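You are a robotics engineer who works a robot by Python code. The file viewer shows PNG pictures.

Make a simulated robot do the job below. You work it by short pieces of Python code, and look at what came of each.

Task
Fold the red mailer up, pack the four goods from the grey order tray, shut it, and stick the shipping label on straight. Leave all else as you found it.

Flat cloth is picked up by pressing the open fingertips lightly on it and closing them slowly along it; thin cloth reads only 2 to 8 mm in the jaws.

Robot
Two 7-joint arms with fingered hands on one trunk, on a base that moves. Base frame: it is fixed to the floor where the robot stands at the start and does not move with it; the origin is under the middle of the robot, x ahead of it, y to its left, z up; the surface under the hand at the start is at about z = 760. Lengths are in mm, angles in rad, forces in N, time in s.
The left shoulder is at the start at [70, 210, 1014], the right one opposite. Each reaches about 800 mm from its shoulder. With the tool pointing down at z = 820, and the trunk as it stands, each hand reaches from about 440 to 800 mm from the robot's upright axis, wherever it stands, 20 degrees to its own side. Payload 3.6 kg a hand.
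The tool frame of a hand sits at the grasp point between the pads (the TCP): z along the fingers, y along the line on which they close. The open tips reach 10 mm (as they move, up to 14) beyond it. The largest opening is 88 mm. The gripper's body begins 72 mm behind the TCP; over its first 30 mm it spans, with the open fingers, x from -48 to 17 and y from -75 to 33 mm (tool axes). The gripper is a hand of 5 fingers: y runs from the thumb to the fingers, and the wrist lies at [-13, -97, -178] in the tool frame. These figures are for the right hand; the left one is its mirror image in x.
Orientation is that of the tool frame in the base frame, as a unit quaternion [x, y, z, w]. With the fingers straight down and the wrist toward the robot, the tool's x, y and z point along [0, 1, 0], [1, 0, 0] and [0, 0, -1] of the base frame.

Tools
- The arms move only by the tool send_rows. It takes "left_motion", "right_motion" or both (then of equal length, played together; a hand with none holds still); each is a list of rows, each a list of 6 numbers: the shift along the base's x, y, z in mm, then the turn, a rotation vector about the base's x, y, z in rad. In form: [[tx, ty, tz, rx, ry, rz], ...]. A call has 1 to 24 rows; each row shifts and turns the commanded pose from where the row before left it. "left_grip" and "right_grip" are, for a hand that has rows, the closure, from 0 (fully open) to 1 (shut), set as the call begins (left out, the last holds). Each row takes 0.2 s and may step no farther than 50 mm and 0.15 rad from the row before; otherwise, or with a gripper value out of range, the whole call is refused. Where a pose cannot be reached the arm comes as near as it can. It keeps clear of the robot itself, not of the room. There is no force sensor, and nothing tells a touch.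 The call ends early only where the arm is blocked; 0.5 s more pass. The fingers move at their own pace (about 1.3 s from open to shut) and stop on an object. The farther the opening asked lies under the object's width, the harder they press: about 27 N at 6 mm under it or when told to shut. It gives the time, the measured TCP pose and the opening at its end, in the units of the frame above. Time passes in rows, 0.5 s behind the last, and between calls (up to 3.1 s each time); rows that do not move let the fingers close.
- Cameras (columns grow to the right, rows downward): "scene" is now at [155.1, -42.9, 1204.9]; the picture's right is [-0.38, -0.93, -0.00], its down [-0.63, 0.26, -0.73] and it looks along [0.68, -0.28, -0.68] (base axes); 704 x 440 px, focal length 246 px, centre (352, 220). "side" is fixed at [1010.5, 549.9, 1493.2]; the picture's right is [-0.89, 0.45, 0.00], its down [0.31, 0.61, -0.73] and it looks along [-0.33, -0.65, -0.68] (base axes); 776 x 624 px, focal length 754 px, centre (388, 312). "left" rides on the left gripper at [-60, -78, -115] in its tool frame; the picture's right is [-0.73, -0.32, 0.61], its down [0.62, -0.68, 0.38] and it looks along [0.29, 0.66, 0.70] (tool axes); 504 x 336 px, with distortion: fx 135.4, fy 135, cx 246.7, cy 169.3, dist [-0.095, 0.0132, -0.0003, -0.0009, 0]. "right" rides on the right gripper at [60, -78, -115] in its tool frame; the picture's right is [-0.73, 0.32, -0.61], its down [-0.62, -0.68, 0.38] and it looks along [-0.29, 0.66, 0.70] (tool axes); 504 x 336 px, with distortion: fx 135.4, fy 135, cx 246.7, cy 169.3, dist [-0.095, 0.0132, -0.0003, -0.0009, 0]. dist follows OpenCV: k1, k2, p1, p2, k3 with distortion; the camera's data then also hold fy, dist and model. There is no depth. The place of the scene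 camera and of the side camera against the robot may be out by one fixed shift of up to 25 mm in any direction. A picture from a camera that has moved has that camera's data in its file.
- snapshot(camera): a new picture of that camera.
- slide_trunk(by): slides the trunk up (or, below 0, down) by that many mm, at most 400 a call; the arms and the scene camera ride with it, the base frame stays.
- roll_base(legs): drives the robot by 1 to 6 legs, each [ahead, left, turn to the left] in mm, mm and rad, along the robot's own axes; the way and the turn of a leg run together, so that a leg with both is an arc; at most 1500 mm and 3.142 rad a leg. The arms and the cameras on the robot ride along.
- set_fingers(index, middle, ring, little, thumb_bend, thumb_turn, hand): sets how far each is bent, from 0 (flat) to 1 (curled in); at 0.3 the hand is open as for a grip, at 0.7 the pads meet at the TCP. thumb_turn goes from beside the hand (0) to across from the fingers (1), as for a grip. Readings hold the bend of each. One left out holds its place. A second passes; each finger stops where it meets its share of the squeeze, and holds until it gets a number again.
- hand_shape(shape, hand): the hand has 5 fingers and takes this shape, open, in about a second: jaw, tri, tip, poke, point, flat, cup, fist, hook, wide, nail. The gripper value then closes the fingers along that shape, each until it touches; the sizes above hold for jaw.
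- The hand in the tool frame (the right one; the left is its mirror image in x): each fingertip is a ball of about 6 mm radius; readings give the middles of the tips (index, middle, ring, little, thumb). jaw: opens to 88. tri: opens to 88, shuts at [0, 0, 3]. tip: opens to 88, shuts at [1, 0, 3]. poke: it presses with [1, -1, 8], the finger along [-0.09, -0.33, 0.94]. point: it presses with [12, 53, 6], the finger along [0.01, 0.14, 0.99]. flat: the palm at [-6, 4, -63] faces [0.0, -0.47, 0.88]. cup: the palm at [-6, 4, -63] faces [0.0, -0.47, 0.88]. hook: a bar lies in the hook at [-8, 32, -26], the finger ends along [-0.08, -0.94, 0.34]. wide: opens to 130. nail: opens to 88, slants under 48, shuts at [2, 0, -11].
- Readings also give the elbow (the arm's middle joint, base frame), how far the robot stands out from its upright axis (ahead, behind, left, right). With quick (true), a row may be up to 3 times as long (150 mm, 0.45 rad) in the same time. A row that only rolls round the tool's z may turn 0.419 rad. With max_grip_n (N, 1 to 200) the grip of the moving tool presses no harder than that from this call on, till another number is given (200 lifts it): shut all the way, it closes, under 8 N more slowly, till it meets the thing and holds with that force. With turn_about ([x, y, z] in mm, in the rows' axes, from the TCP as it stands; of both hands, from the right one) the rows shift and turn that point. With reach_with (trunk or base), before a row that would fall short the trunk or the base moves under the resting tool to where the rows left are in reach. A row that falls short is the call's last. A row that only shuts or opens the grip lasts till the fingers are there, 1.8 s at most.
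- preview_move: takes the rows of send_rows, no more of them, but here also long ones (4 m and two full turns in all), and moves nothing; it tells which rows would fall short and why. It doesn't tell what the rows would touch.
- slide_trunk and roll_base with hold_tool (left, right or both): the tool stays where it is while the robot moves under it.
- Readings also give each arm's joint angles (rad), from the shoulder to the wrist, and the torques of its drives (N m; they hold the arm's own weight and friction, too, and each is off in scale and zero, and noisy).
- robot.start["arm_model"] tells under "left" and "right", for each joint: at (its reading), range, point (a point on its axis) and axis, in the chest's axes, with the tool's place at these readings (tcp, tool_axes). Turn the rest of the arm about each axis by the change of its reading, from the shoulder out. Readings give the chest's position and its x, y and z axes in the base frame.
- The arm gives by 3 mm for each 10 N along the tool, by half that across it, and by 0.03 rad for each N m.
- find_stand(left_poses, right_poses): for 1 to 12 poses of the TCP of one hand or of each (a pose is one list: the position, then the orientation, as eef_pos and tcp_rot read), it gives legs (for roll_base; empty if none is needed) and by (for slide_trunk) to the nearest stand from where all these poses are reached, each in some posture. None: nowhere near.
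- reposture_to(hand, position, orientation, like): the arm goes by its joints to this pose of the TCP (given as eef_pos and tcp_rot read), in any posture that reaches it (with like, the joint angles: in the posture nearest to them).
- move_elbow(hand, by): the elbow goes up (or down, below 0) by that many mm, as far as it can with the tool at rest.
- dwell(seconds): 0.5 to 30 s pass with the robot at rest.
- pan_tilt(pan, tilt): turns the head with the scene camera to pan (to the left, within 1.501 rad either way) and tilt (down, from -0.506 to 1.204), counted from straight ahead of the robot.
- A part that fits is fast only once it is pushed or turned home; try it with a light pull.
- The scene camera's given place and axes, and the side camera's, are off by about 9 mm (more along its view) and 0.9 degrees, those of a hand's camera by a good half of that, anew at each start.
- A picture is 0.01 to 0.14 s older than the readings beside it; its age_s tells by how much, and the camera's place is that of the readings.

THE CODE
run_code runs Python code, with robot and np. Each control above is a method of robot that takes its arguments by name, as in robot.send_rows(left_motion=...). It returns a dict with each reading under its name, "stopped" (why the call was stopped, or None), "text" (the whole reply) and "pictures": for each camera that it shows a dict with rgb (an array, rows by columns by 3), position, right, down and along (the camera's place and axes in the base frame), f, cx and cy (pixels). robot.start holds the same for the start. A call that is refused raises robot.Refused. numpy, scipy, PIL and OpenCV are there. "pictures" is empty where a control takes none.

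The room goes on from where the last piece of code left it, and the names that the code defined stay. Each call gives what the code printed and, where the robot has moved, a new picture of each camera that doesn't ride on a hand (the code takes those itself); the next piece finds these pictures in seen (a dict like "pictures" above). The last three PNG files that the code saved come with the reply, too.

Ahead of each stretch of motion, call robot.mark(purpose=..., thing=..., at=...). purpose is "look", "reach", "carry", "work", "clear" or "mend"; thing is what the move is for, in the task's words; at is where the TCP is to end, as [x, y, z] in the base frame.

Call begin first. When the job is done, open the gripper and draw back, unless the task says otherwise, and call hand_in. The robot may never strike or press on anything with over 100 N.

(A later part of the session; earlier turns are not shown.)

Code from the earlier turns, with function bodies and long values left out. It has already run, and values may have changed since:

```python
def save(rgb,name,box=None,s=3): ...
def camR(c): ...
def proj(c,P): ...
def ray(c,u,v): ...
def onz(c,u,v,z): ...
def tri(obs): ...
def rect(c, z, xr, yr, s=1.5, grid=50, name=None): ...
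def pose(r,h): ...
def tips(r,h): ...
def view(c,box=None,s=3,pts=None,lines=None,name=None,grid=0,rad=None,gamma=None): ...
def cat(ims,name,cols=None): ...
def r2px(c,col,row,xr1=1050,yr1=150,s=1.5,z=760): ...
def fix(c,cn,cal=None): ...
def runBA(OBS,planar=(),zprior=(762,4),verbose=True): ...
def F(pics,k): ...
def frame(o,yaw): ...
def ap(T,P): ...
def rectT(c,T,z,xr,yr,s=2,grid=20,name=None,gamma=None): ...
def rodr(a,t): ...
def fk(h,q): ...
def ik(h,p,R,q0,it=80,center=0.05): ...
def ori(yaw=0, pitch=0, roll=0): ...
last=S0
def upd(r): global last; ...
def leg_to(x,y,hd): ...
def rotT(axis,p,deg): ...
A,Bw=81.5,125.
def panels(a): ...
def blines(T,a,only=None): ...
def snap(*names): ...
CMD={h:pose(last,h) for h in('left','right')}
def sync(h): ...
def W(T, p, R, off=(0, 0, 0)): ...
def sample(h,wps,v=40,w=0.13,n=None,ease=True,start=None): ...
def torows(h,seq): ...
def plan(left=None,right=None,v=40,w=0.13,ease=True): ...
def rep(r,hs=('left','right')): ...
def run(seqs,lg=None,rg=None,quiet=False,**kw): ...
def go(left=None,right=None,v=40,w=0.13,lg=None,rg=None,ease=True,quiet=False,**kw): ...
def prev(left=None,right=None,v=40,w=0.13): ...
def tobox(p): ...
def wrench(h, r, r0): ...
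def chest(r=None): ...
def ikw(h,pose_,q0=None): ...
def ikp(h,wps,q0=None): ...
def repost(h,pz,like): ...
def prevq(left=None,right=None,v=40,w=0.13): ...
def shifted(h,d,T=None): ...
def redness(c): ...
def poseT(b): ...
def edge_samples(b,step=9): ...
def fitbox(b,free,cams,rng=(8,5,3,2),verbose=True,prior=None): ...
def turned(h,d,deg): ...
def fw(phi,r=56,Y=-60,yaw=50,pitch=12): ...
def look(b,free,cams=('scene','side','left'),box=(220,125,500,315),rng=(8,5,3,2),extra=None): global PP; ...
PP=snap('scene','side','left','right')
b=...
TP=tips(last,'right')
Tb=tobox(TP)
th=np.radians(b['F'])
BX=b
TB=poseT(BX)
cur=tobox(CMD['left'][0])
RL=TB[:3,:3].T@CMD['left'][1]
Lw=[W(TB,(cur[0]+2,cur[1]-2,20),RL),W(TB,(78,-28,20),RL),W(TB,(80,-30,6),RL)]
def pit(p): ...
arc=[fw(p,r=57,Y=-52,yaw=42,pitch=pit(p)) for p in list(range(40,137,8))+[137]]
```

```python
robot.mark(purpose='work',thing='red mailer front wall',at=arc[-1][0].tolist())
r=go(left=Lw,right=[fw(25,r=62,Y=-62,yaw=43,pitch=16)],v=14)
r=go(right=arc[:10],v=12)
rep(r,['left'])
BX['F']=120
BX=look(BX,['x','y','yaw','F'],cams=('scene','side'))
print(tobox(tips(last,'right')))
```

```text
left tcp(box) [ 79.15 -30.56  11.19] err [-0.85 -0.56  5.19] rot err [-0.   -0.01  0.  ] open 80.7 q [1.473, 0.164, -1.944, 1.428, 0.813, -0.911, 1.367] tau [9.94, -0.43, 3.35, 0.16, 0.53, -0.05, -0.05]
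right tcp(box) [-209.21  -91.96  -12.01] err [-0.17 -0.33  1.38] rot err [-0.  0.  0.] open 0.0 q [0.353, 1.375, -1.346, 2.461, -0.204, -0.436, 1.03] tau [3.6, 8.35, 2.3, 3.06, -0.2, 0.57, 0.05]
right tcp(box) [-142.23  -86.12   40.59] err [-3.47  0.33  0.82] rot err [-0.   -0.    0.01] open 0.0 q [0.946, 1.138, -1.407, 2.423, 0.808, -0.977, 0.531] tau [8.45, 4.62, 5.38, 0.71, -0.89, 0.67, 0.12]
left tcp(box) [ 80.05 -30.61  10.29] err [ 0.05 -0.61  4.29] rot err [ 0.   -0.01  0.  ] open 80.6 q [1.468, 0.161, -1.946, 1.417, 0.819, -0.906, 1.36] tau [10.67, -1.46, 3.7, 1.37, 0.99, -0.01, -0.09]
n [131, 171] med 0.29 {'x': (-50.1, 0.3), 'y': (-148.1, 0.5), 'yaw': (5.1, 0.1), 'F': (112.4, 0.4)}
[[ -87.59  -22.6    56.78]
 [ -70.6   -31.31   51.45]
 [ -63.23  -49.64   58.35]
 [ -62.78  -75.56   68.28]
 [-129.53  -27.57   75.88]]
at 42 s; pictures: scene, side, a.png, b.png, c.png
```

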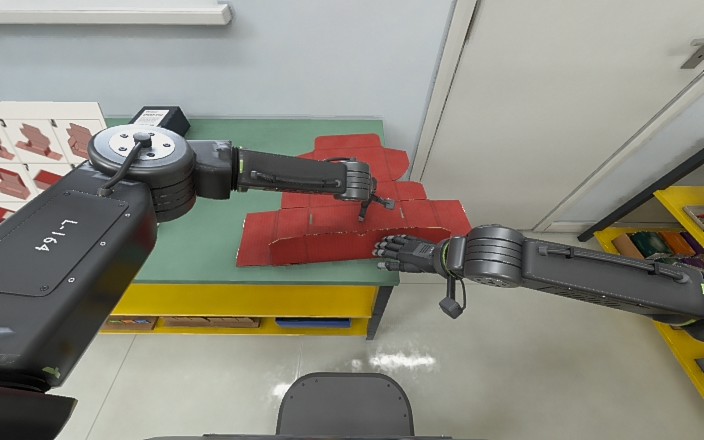

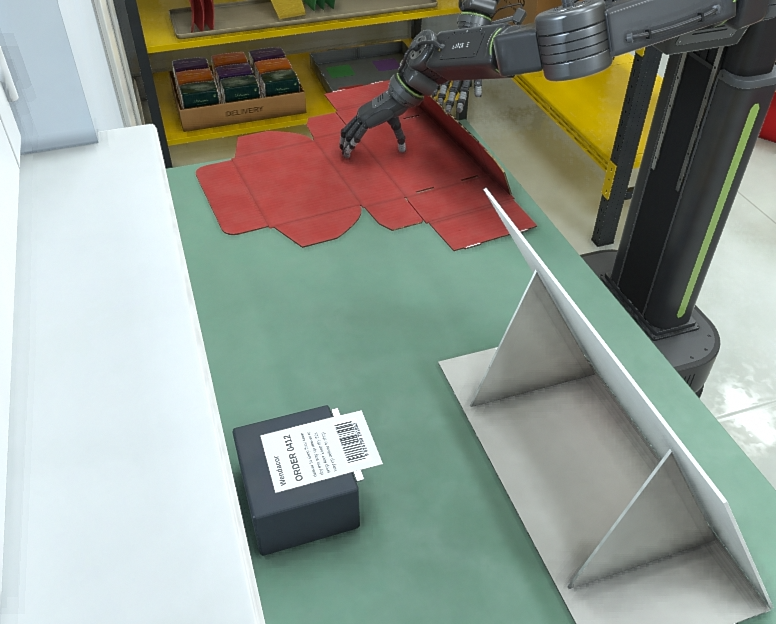

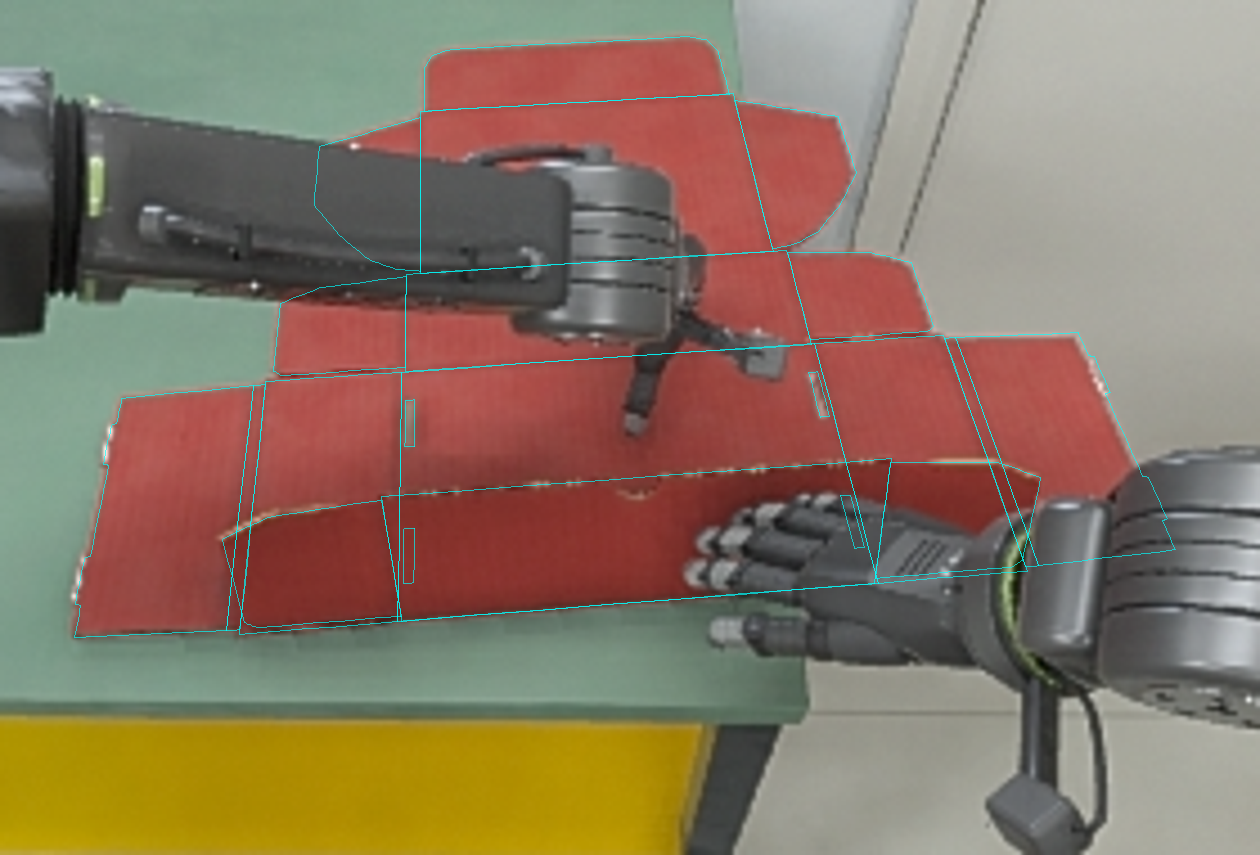

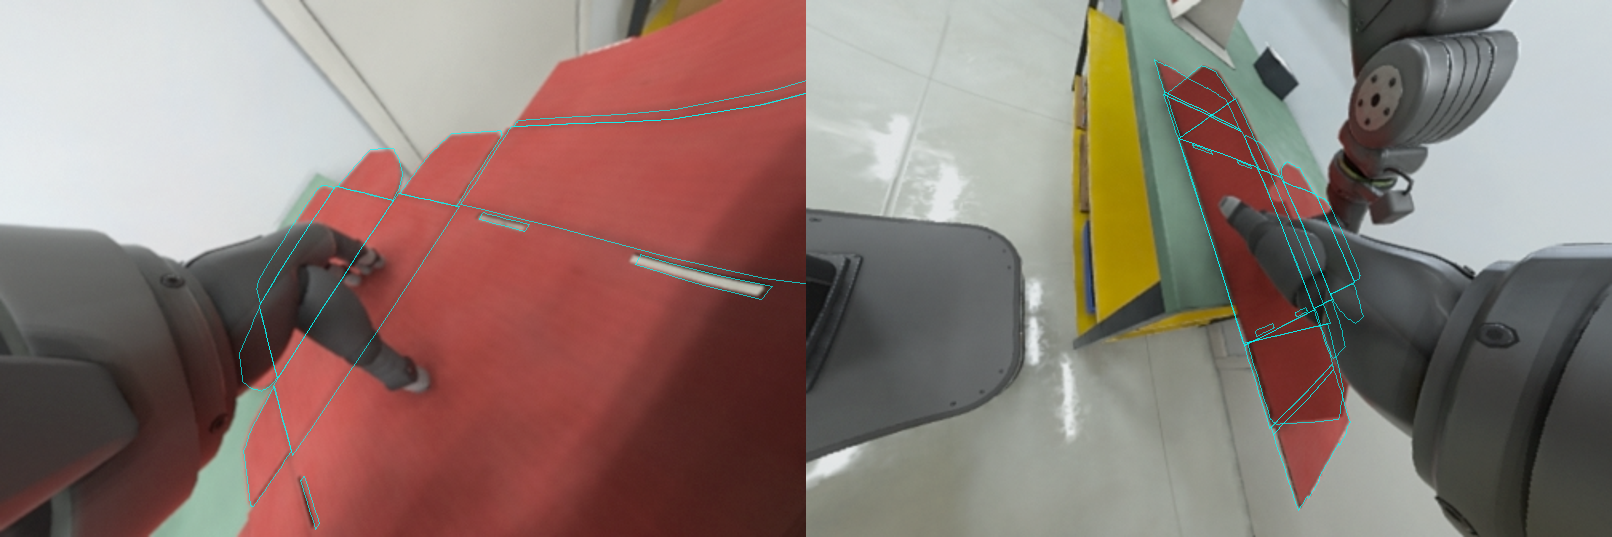

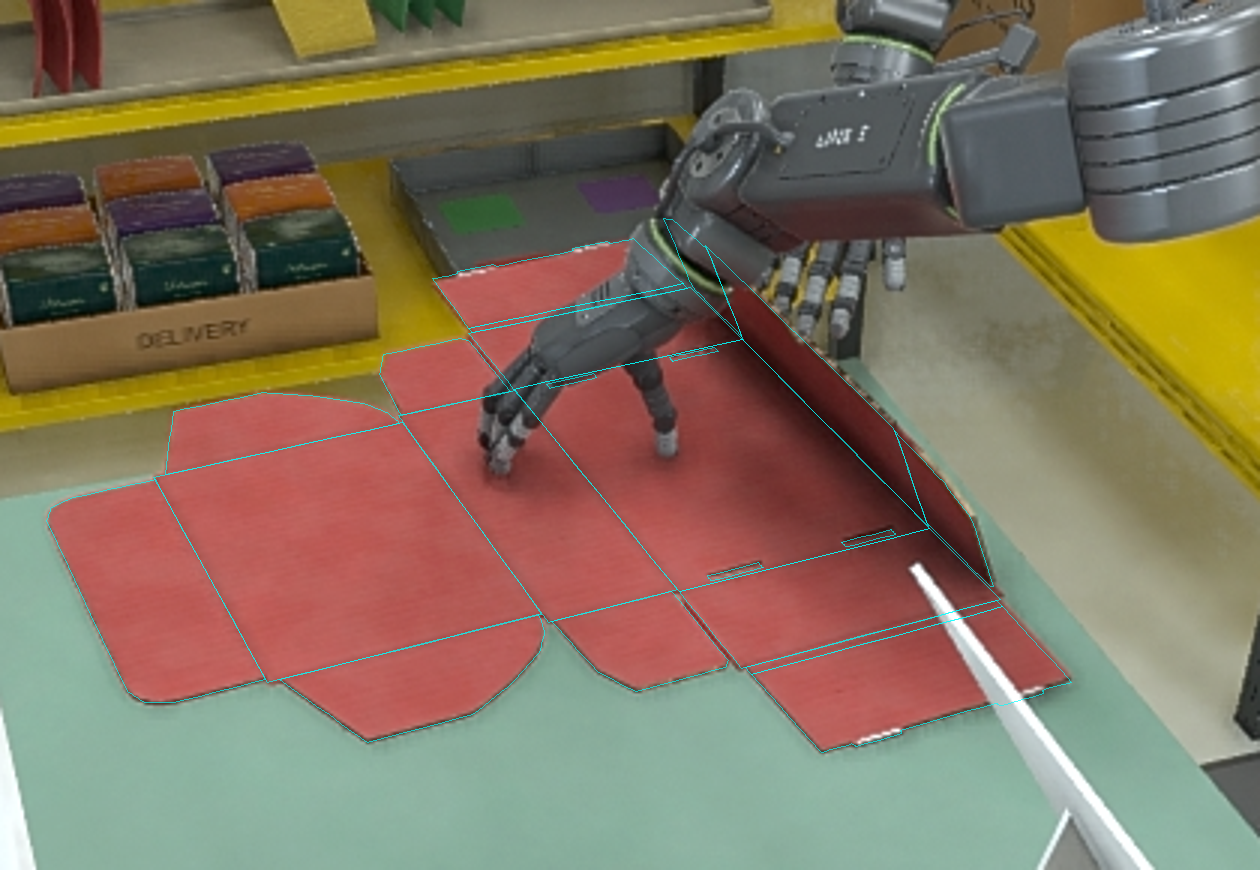

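```python
TB=poseT(BX)
ring=tobox(tips(last,'right'))[2]; print(ring,np.degrees(np.arctan2(ring[2],-A-ring[0])),np.hypot(ring[2],-A-ring[0]))
arc2=[fw(p,r=rr,Y=-50,yaw=42,pitch=pit(p+8)) for p,rr in[(108,58),(114,57),(120,56)]]
r=go(left=[shifted('left',(0,0,-3))],right=[shifted('right',(0,0,-1))],quiet=True)
r=go(right=arc2,v=6,ease=False)
rep(r,['left'])
BX['F']=125
BX=look(BX,['x','y','yaw','F'],cams=('scene','side'))
print(tobox(tips(last,'right')),last['right_bend'])
```

```text
[-70.96 -49.58  58.35] 100.24142937048485 59.29904350691038
right tcp(box) [-133.41  -85.14   46.29] err [-0.58 -0.05  1.3 ] rot err [-0.   -0.01  0.01] open 0.0 q [1.025, 1.035, -1.395, 2.351, 0.932, -1.136, 0.513] tau [8.39, 4.45, 4.15, 0.6, -0.48, 0.38, 0.17]
left tcp(box) [ 74.46 -31.07   9.39] err [ 2.37 -2.37  6.39] rot err [-0.   -0.02  0.  ] open 78.1 q [1.464, 0.161, -1.946, 1.421, 0.796, -0.904, 1.372] tau [5.93, -0.35, 0.85, 1.87, 1.83, -0.45, -0.1]
n [160, 186] med 0.28 {'x': (-50.3, 0.3), 'y': (-148.3, 0.4), 'yaw': (5.1, 0.1), 'F': (128.9, 0.4)}
[[ -77.56  -20.97   52.95]
 [ -61.06  -30.21   47.01]
 [ -53.08  -50.23   51.78]
 [ -51.99  -73.03   66.68]
 [-117.86  -24.06   75.64]] [0.0, 0.0, 0.0, 0.0, 0.32, 0.0]
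at 44 s; pictures: scene, side, a.png, b.png, c.png
```

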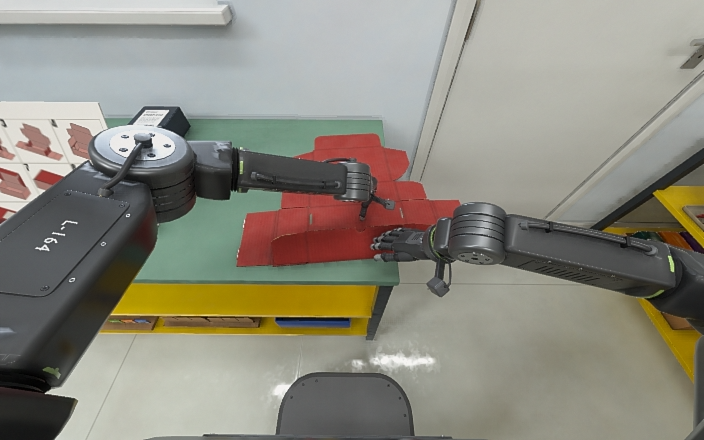

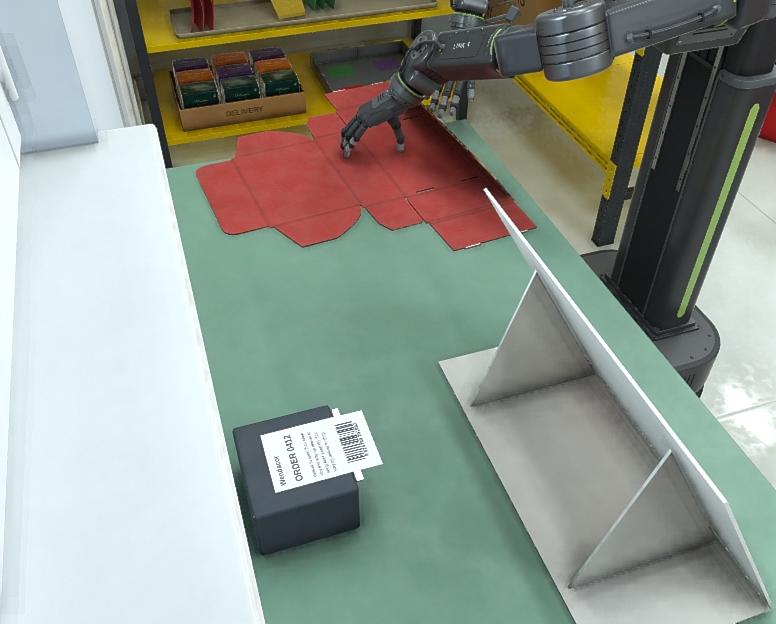

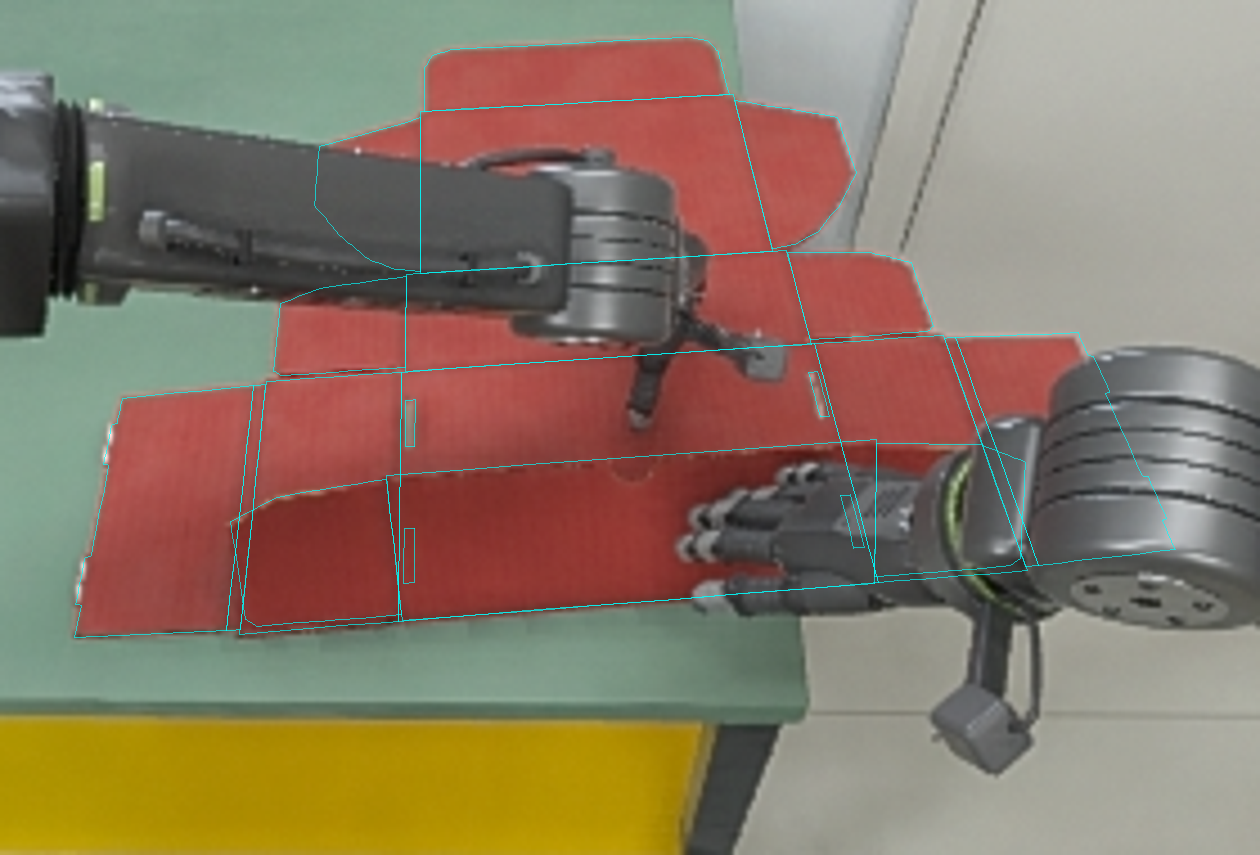

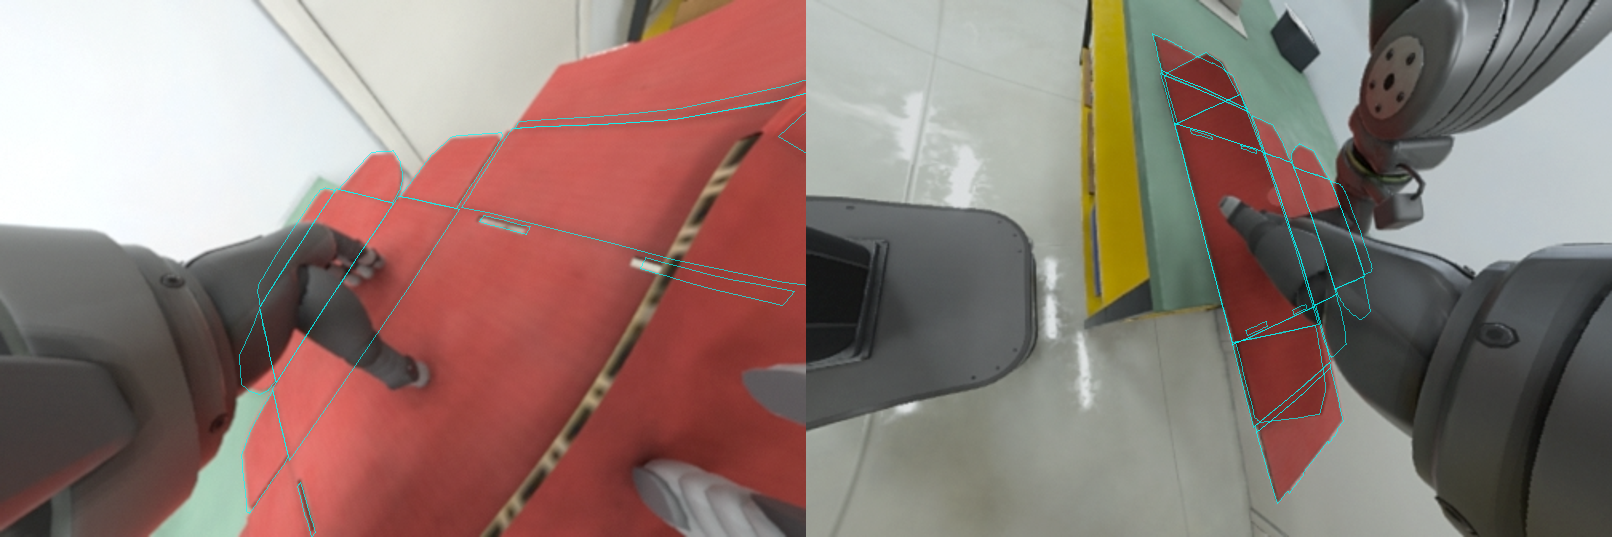

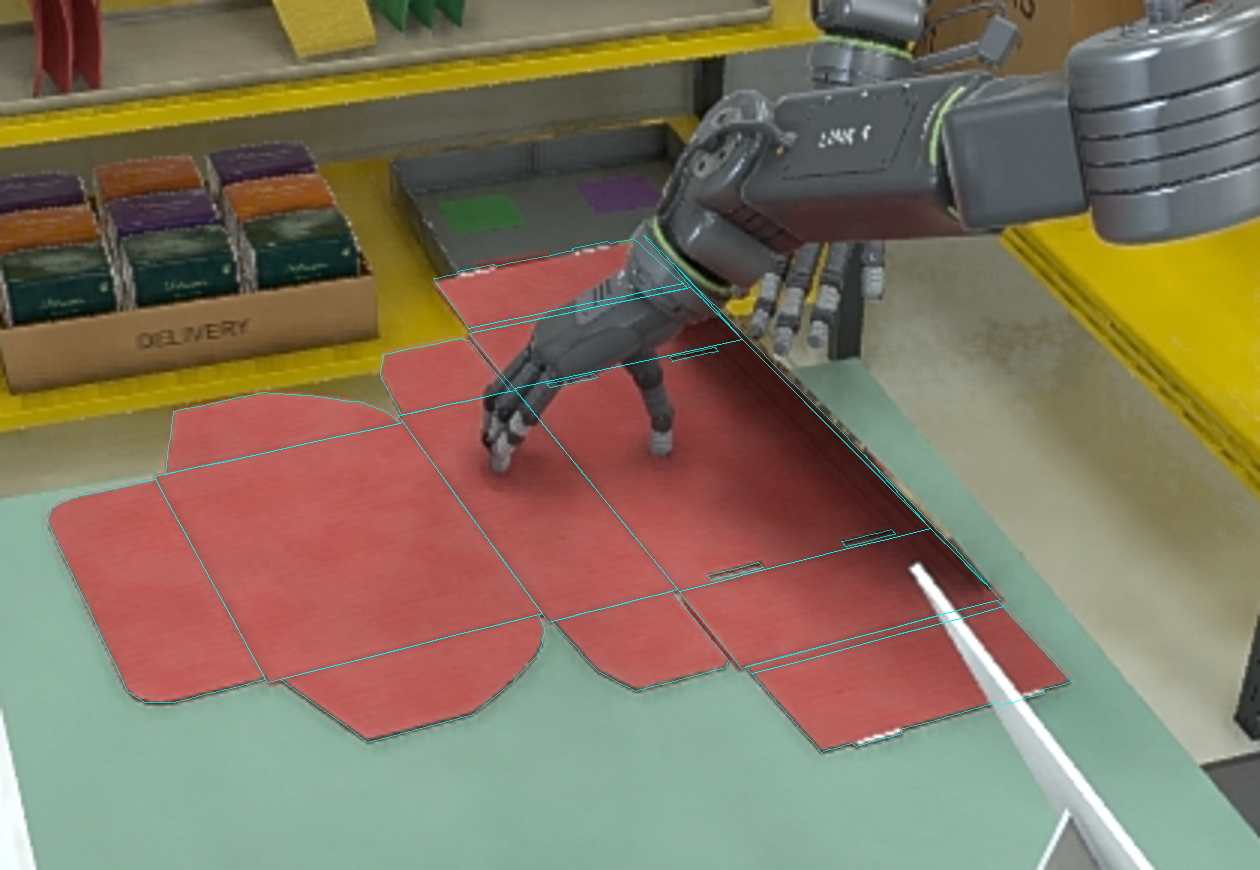

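```python
arc3=[fw(p,r=56,Y=-50,yaw=42,pitch=pit(p+8)) for p in(127,134)]
r=go(right=arc3,v=6,ease=False)
PP=snap('scene','side','left'); BX['F']=143
BX=fitbox(BX,['x','y','yaw','F'],[F(PP,'scene'),F(PP,'side')])
back=[fw(p,r=rr,Y=yy,yaw=42,pitch=pit(p)) for p,rr,yy in[(115,57,-50),(95,58,-50),(75,60,-55),(55,68,-70),(45,78,-90)]]
robot.mark(purpose='clear',thing='red mailer front wall',at=back[-1][0].tolist())
r=go(right=back,v=18)
PP=snap('scene','side','left')
for g in (92,80,70):
    b=fitbox(dict(BX,F=g),['x','y','yaw','F'],[F(PP,'scene'),F(PP,'side')])
view(F(PP,'scene'),(220,125,500,325),4.5,name='a.png',gamma=.85,lines=blines(poseT(b),b))
```

```text
right tcp(box) [-124.05  -84.26   43.29] err [-2.08  0.87  1.09] rot err [ 0.01 -0.02  0.  ] open 0.0 q [1.052, 0.979, -1.395, 2.283, 0.99, -1.185, 0.485] tau [6.98, 3.4, 3.31, 0.15, -0.44, 0.66, 0.11]
n [154, 194] med 0.25 {'x': (-50.4, 0.2), 'y': (-148.1, 0.4), 'yaw': (5.0, 0.1), 'F': (142.3, 15.1)}
right tcp(box) [-206.57 -119.     16.79] err [ 2.12 -0.47  0.8 ] rot err [ 0. -0.  0.] open 0.0 q [0.436, 1.499, -1.344, 2.501, -0.115, -0.374, 1.042] tau [3.68, 8.93, 2.82, 3.02, -0.16, 0.49, 0.03]
n [184, 177] med 0.29 {'x': (-50.4, 0.2), 'y': (-147.7, 0.4), 'yaw': (5.0, 0.1), 'F': (75.3, 0.8)}
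n [184, 177] med 0.28 {'x': (-50.4, 0.2), 'y': (-147.7, 0.4), 'yaw': (4.9, 0.1), 'F': (75.3, 0.8)}
n [184, 177] med 0.29 {'x': (-50.4, 0.2), 'y': (-147.7, 0.4), 'yaw': (5.0, 0.1), 'F': (75.3, 0.8)}
at 50 s; pictures: scene, side, a.png
```

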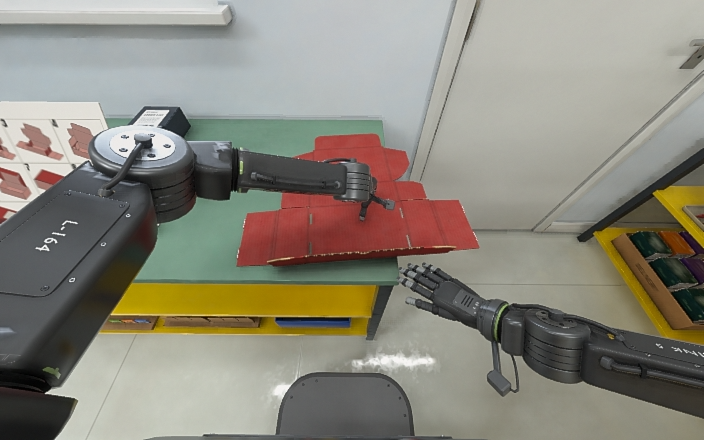

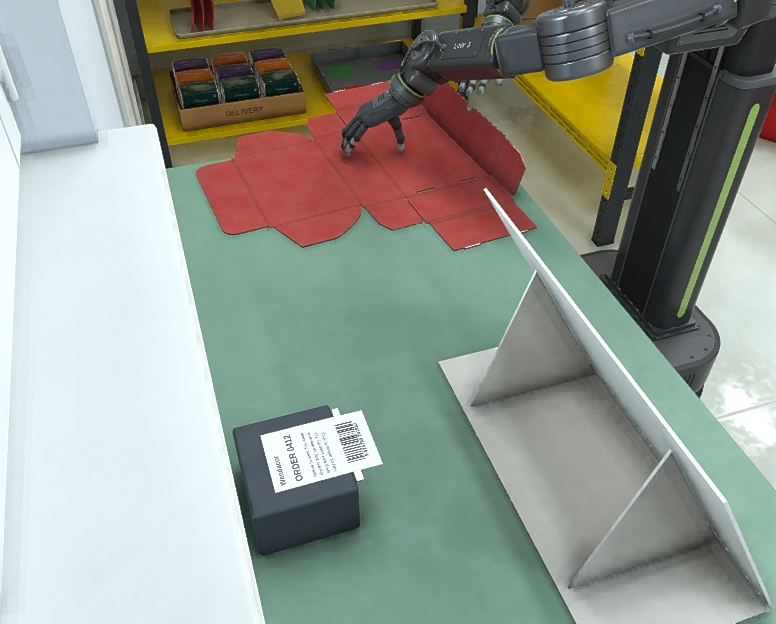

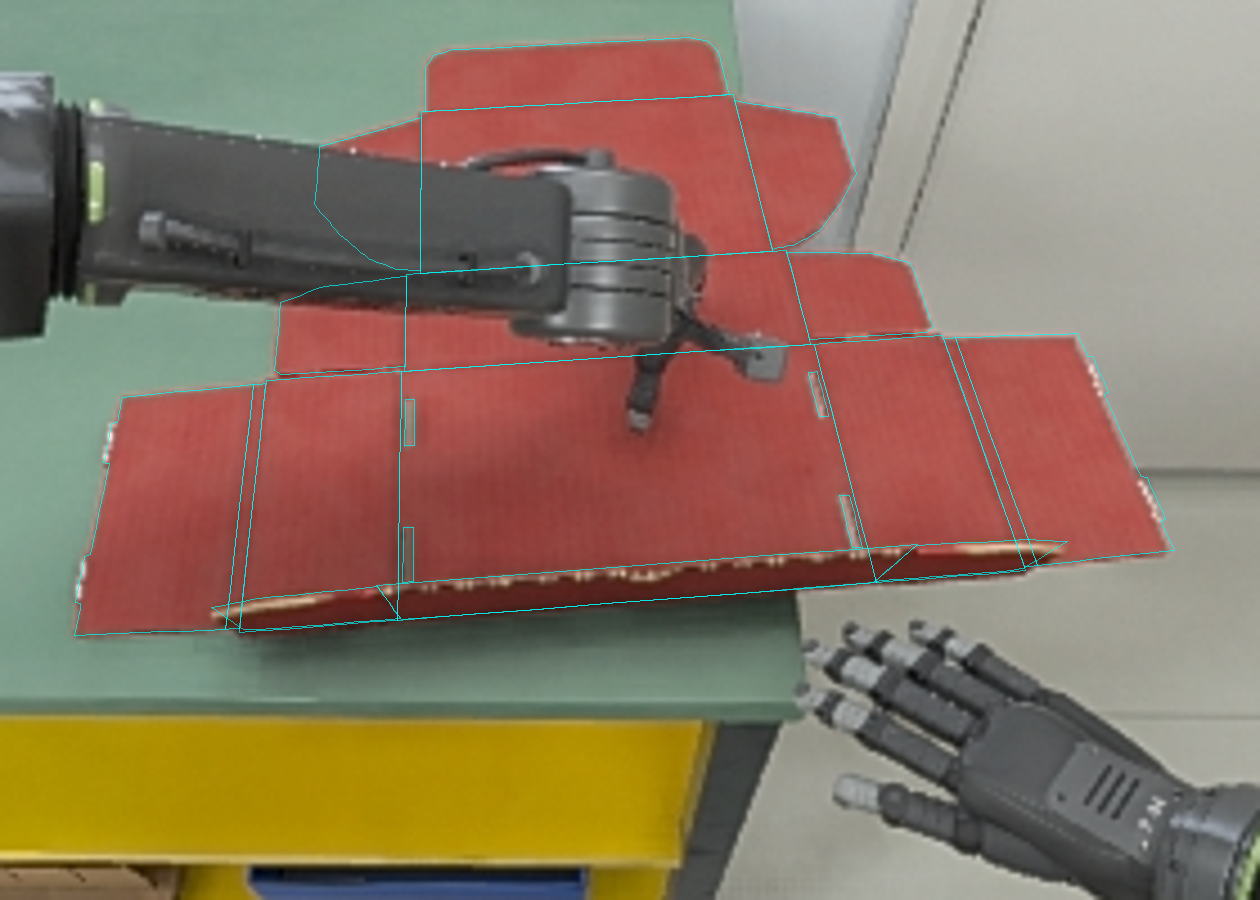

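```python
BX=b; TB=poseT(BX)
def pit(p): return np.interp(p,[40,70,137,165],[16,14,-14,-20])
arc=[fw(p,r=rr,Y=yy,yaw=42,pitch=pit(p+5)) for p,rr,yy in[(62,62,-55),(75,60,-50),(90,59,-50),(105,58,-50),(120,57,-50),(135,56,-50),(147,56,-50),(158,56,-50)]]
print(prevq(right=arc,v=12))
robot.mark(purpose='work',thing='red mailer front wall',at=arc[-1][0].tolist())
r=go(right=arc,v=12)
BX['F']=166
BX=look(BX,['x','y','yaw'],cams=('scene','side'))
print(tobox(tips(last,'right')),last['right_bend'])
```

```text
12 rows: every row is in reach
right tcp(box) [-111.35  -81.93   39.59] err [-2.83  2.82  8.7 ] rot err [ 0.03 -0.06  0.02] open 0.0 q [1.131, 0.916, -1.454, 2.201, 1.051, -1.213, 0.459] tau [5.51, 3.11, 0.46, -5.28, -1.34, -0.48, 0.39]
n [170, 189] med 0.25 {'x': (-39.7, 0.2), 'y': (-142.3, 0.4), 'yaw': (3.0, 0.1)}
[[-56.04 -16.98  37.34]
 [-37.65 -24.63  32.75]
 [-31.7  -41.14  39.21]
 [-28.82 -67.67  52.91]
 [-94.52 -18.71  63.13]] [0.0, 0.0, 0.0, 0.0, 0.32, 0.0]
at 56 s; pictures: scene, side, a.png, b.png, c.png
```

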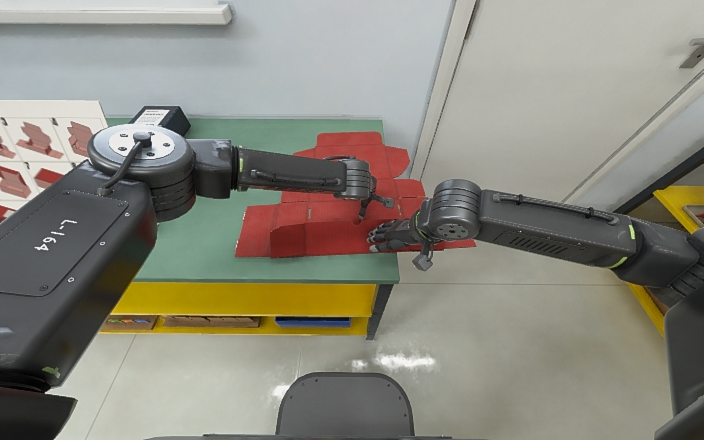

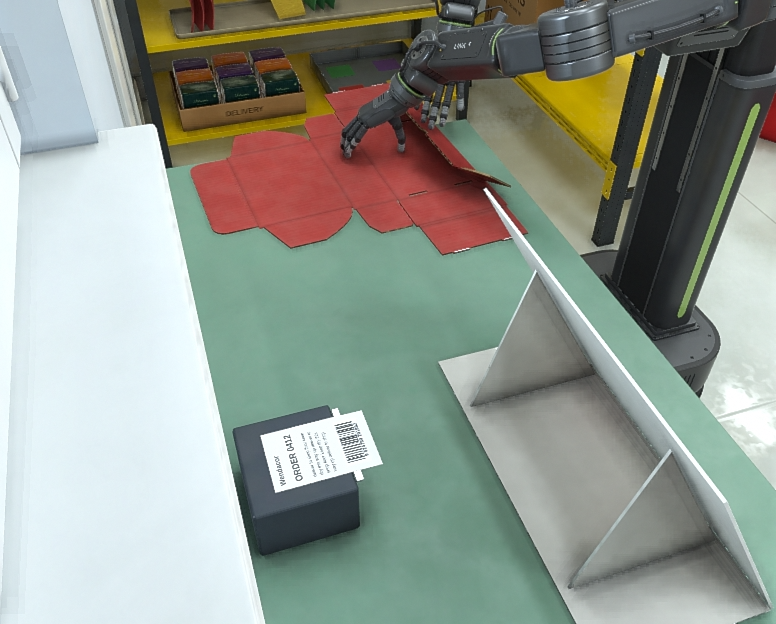

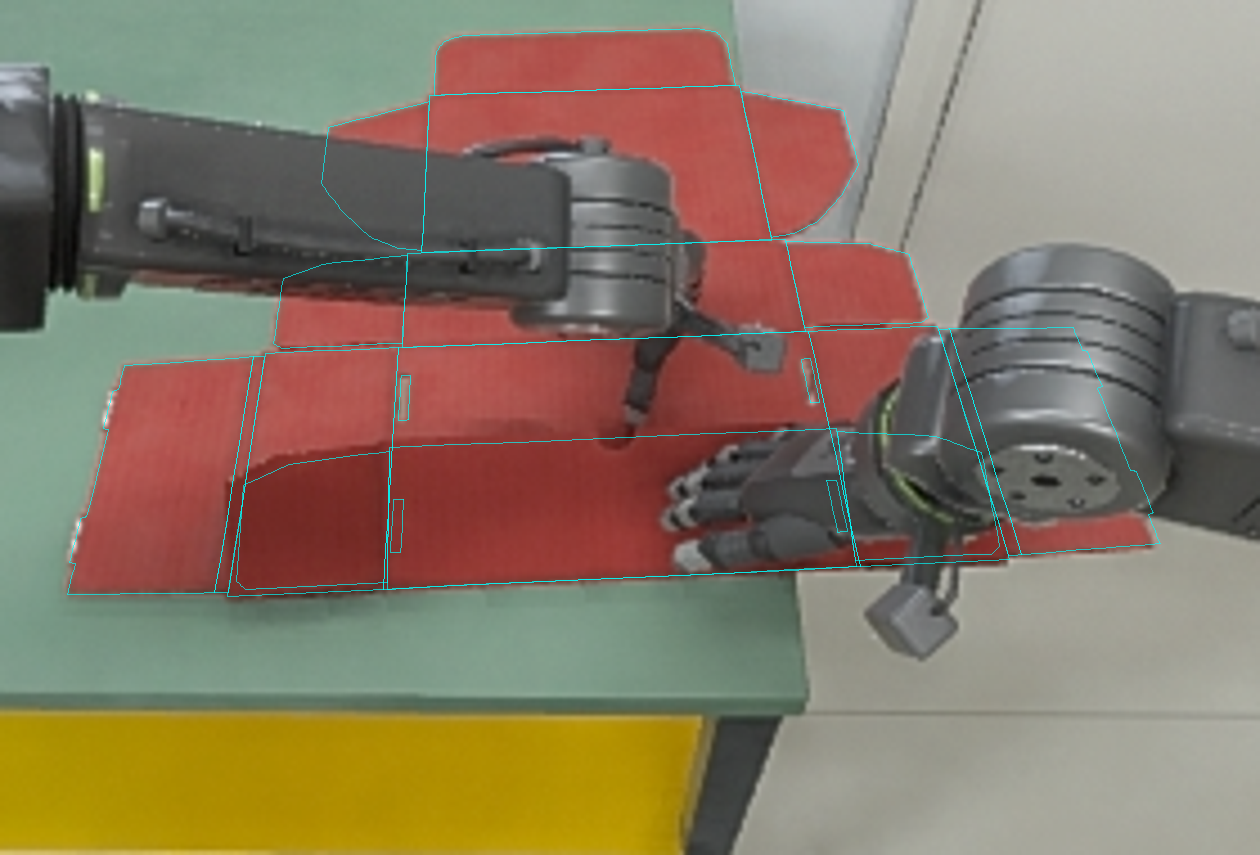

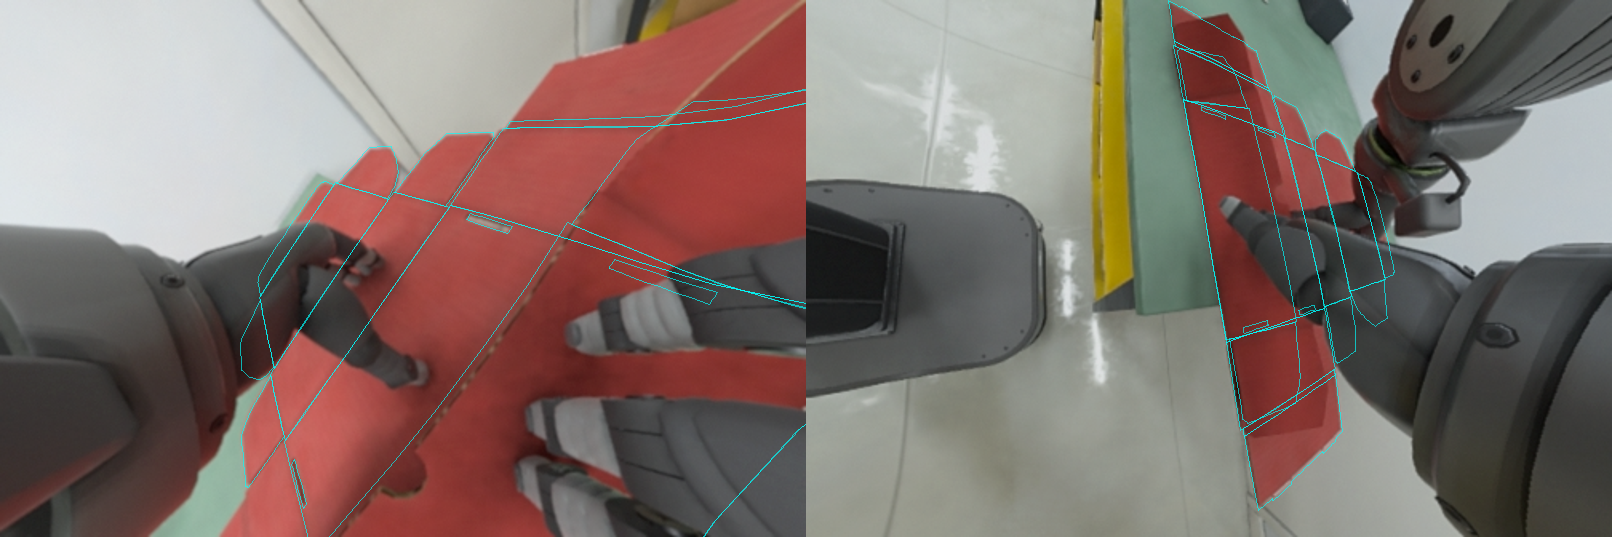

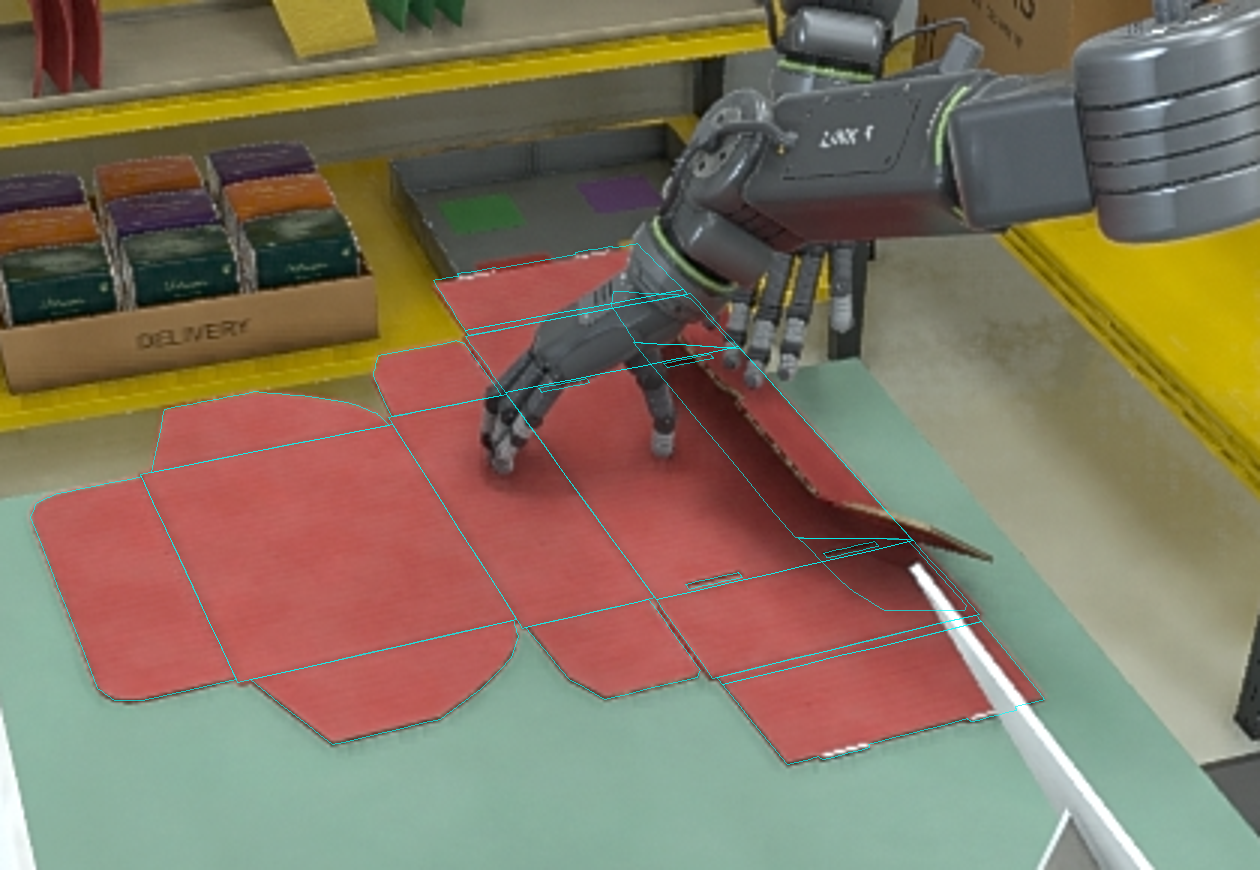

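```python
TBold=TB; TB=poseT(BX)
back=[fw(p,r=rr,Y=yy,yaw=44,pitch=pit(p)) for p,rr,yy in[(135,54,-50),(115,57,-50),(95,58,-50),(75,60,-58),(58,68,-80),(50,80,-120)]]
robot.mark(purpose='clear',thing='red mailer front wall',at=back[-1][0].tolist())
r=go(right=back,v=18)
BX['F']=78
BX=look(BX,['x','y','yaw','F','eFL','eFR','oR','iR'],cams=('scene','side','right'))
```

```text
right tcp(box) [-204.19 -151.49   22.09] err [-0.11 -0.3  -0.45] rot err [-0.01 -0.   -0.  ] open 0.0 q [0.552, 1.559, -1.396, 2.484, 0.024, -0.307, 0.958] tau [2.73, 8.16, 2.49, 2.49, -0.21, 0.49, 0.12]
n [176, 185, 71] med 0.26 {'x': (-39.2, 0.2), 'y': (-142.1, 0.4), 'yaw': (3.0, 0.1), 'F': (81.3, 0.5), 'eFL': (-7.3, 0.8), 'eFR': (-7.6, 1.0), 'oR': (0.4, 0.8), 'iR': (-4.4, 1.7)}
at 59 s; pictures: scene, side, a.png, b.png, c.png
```

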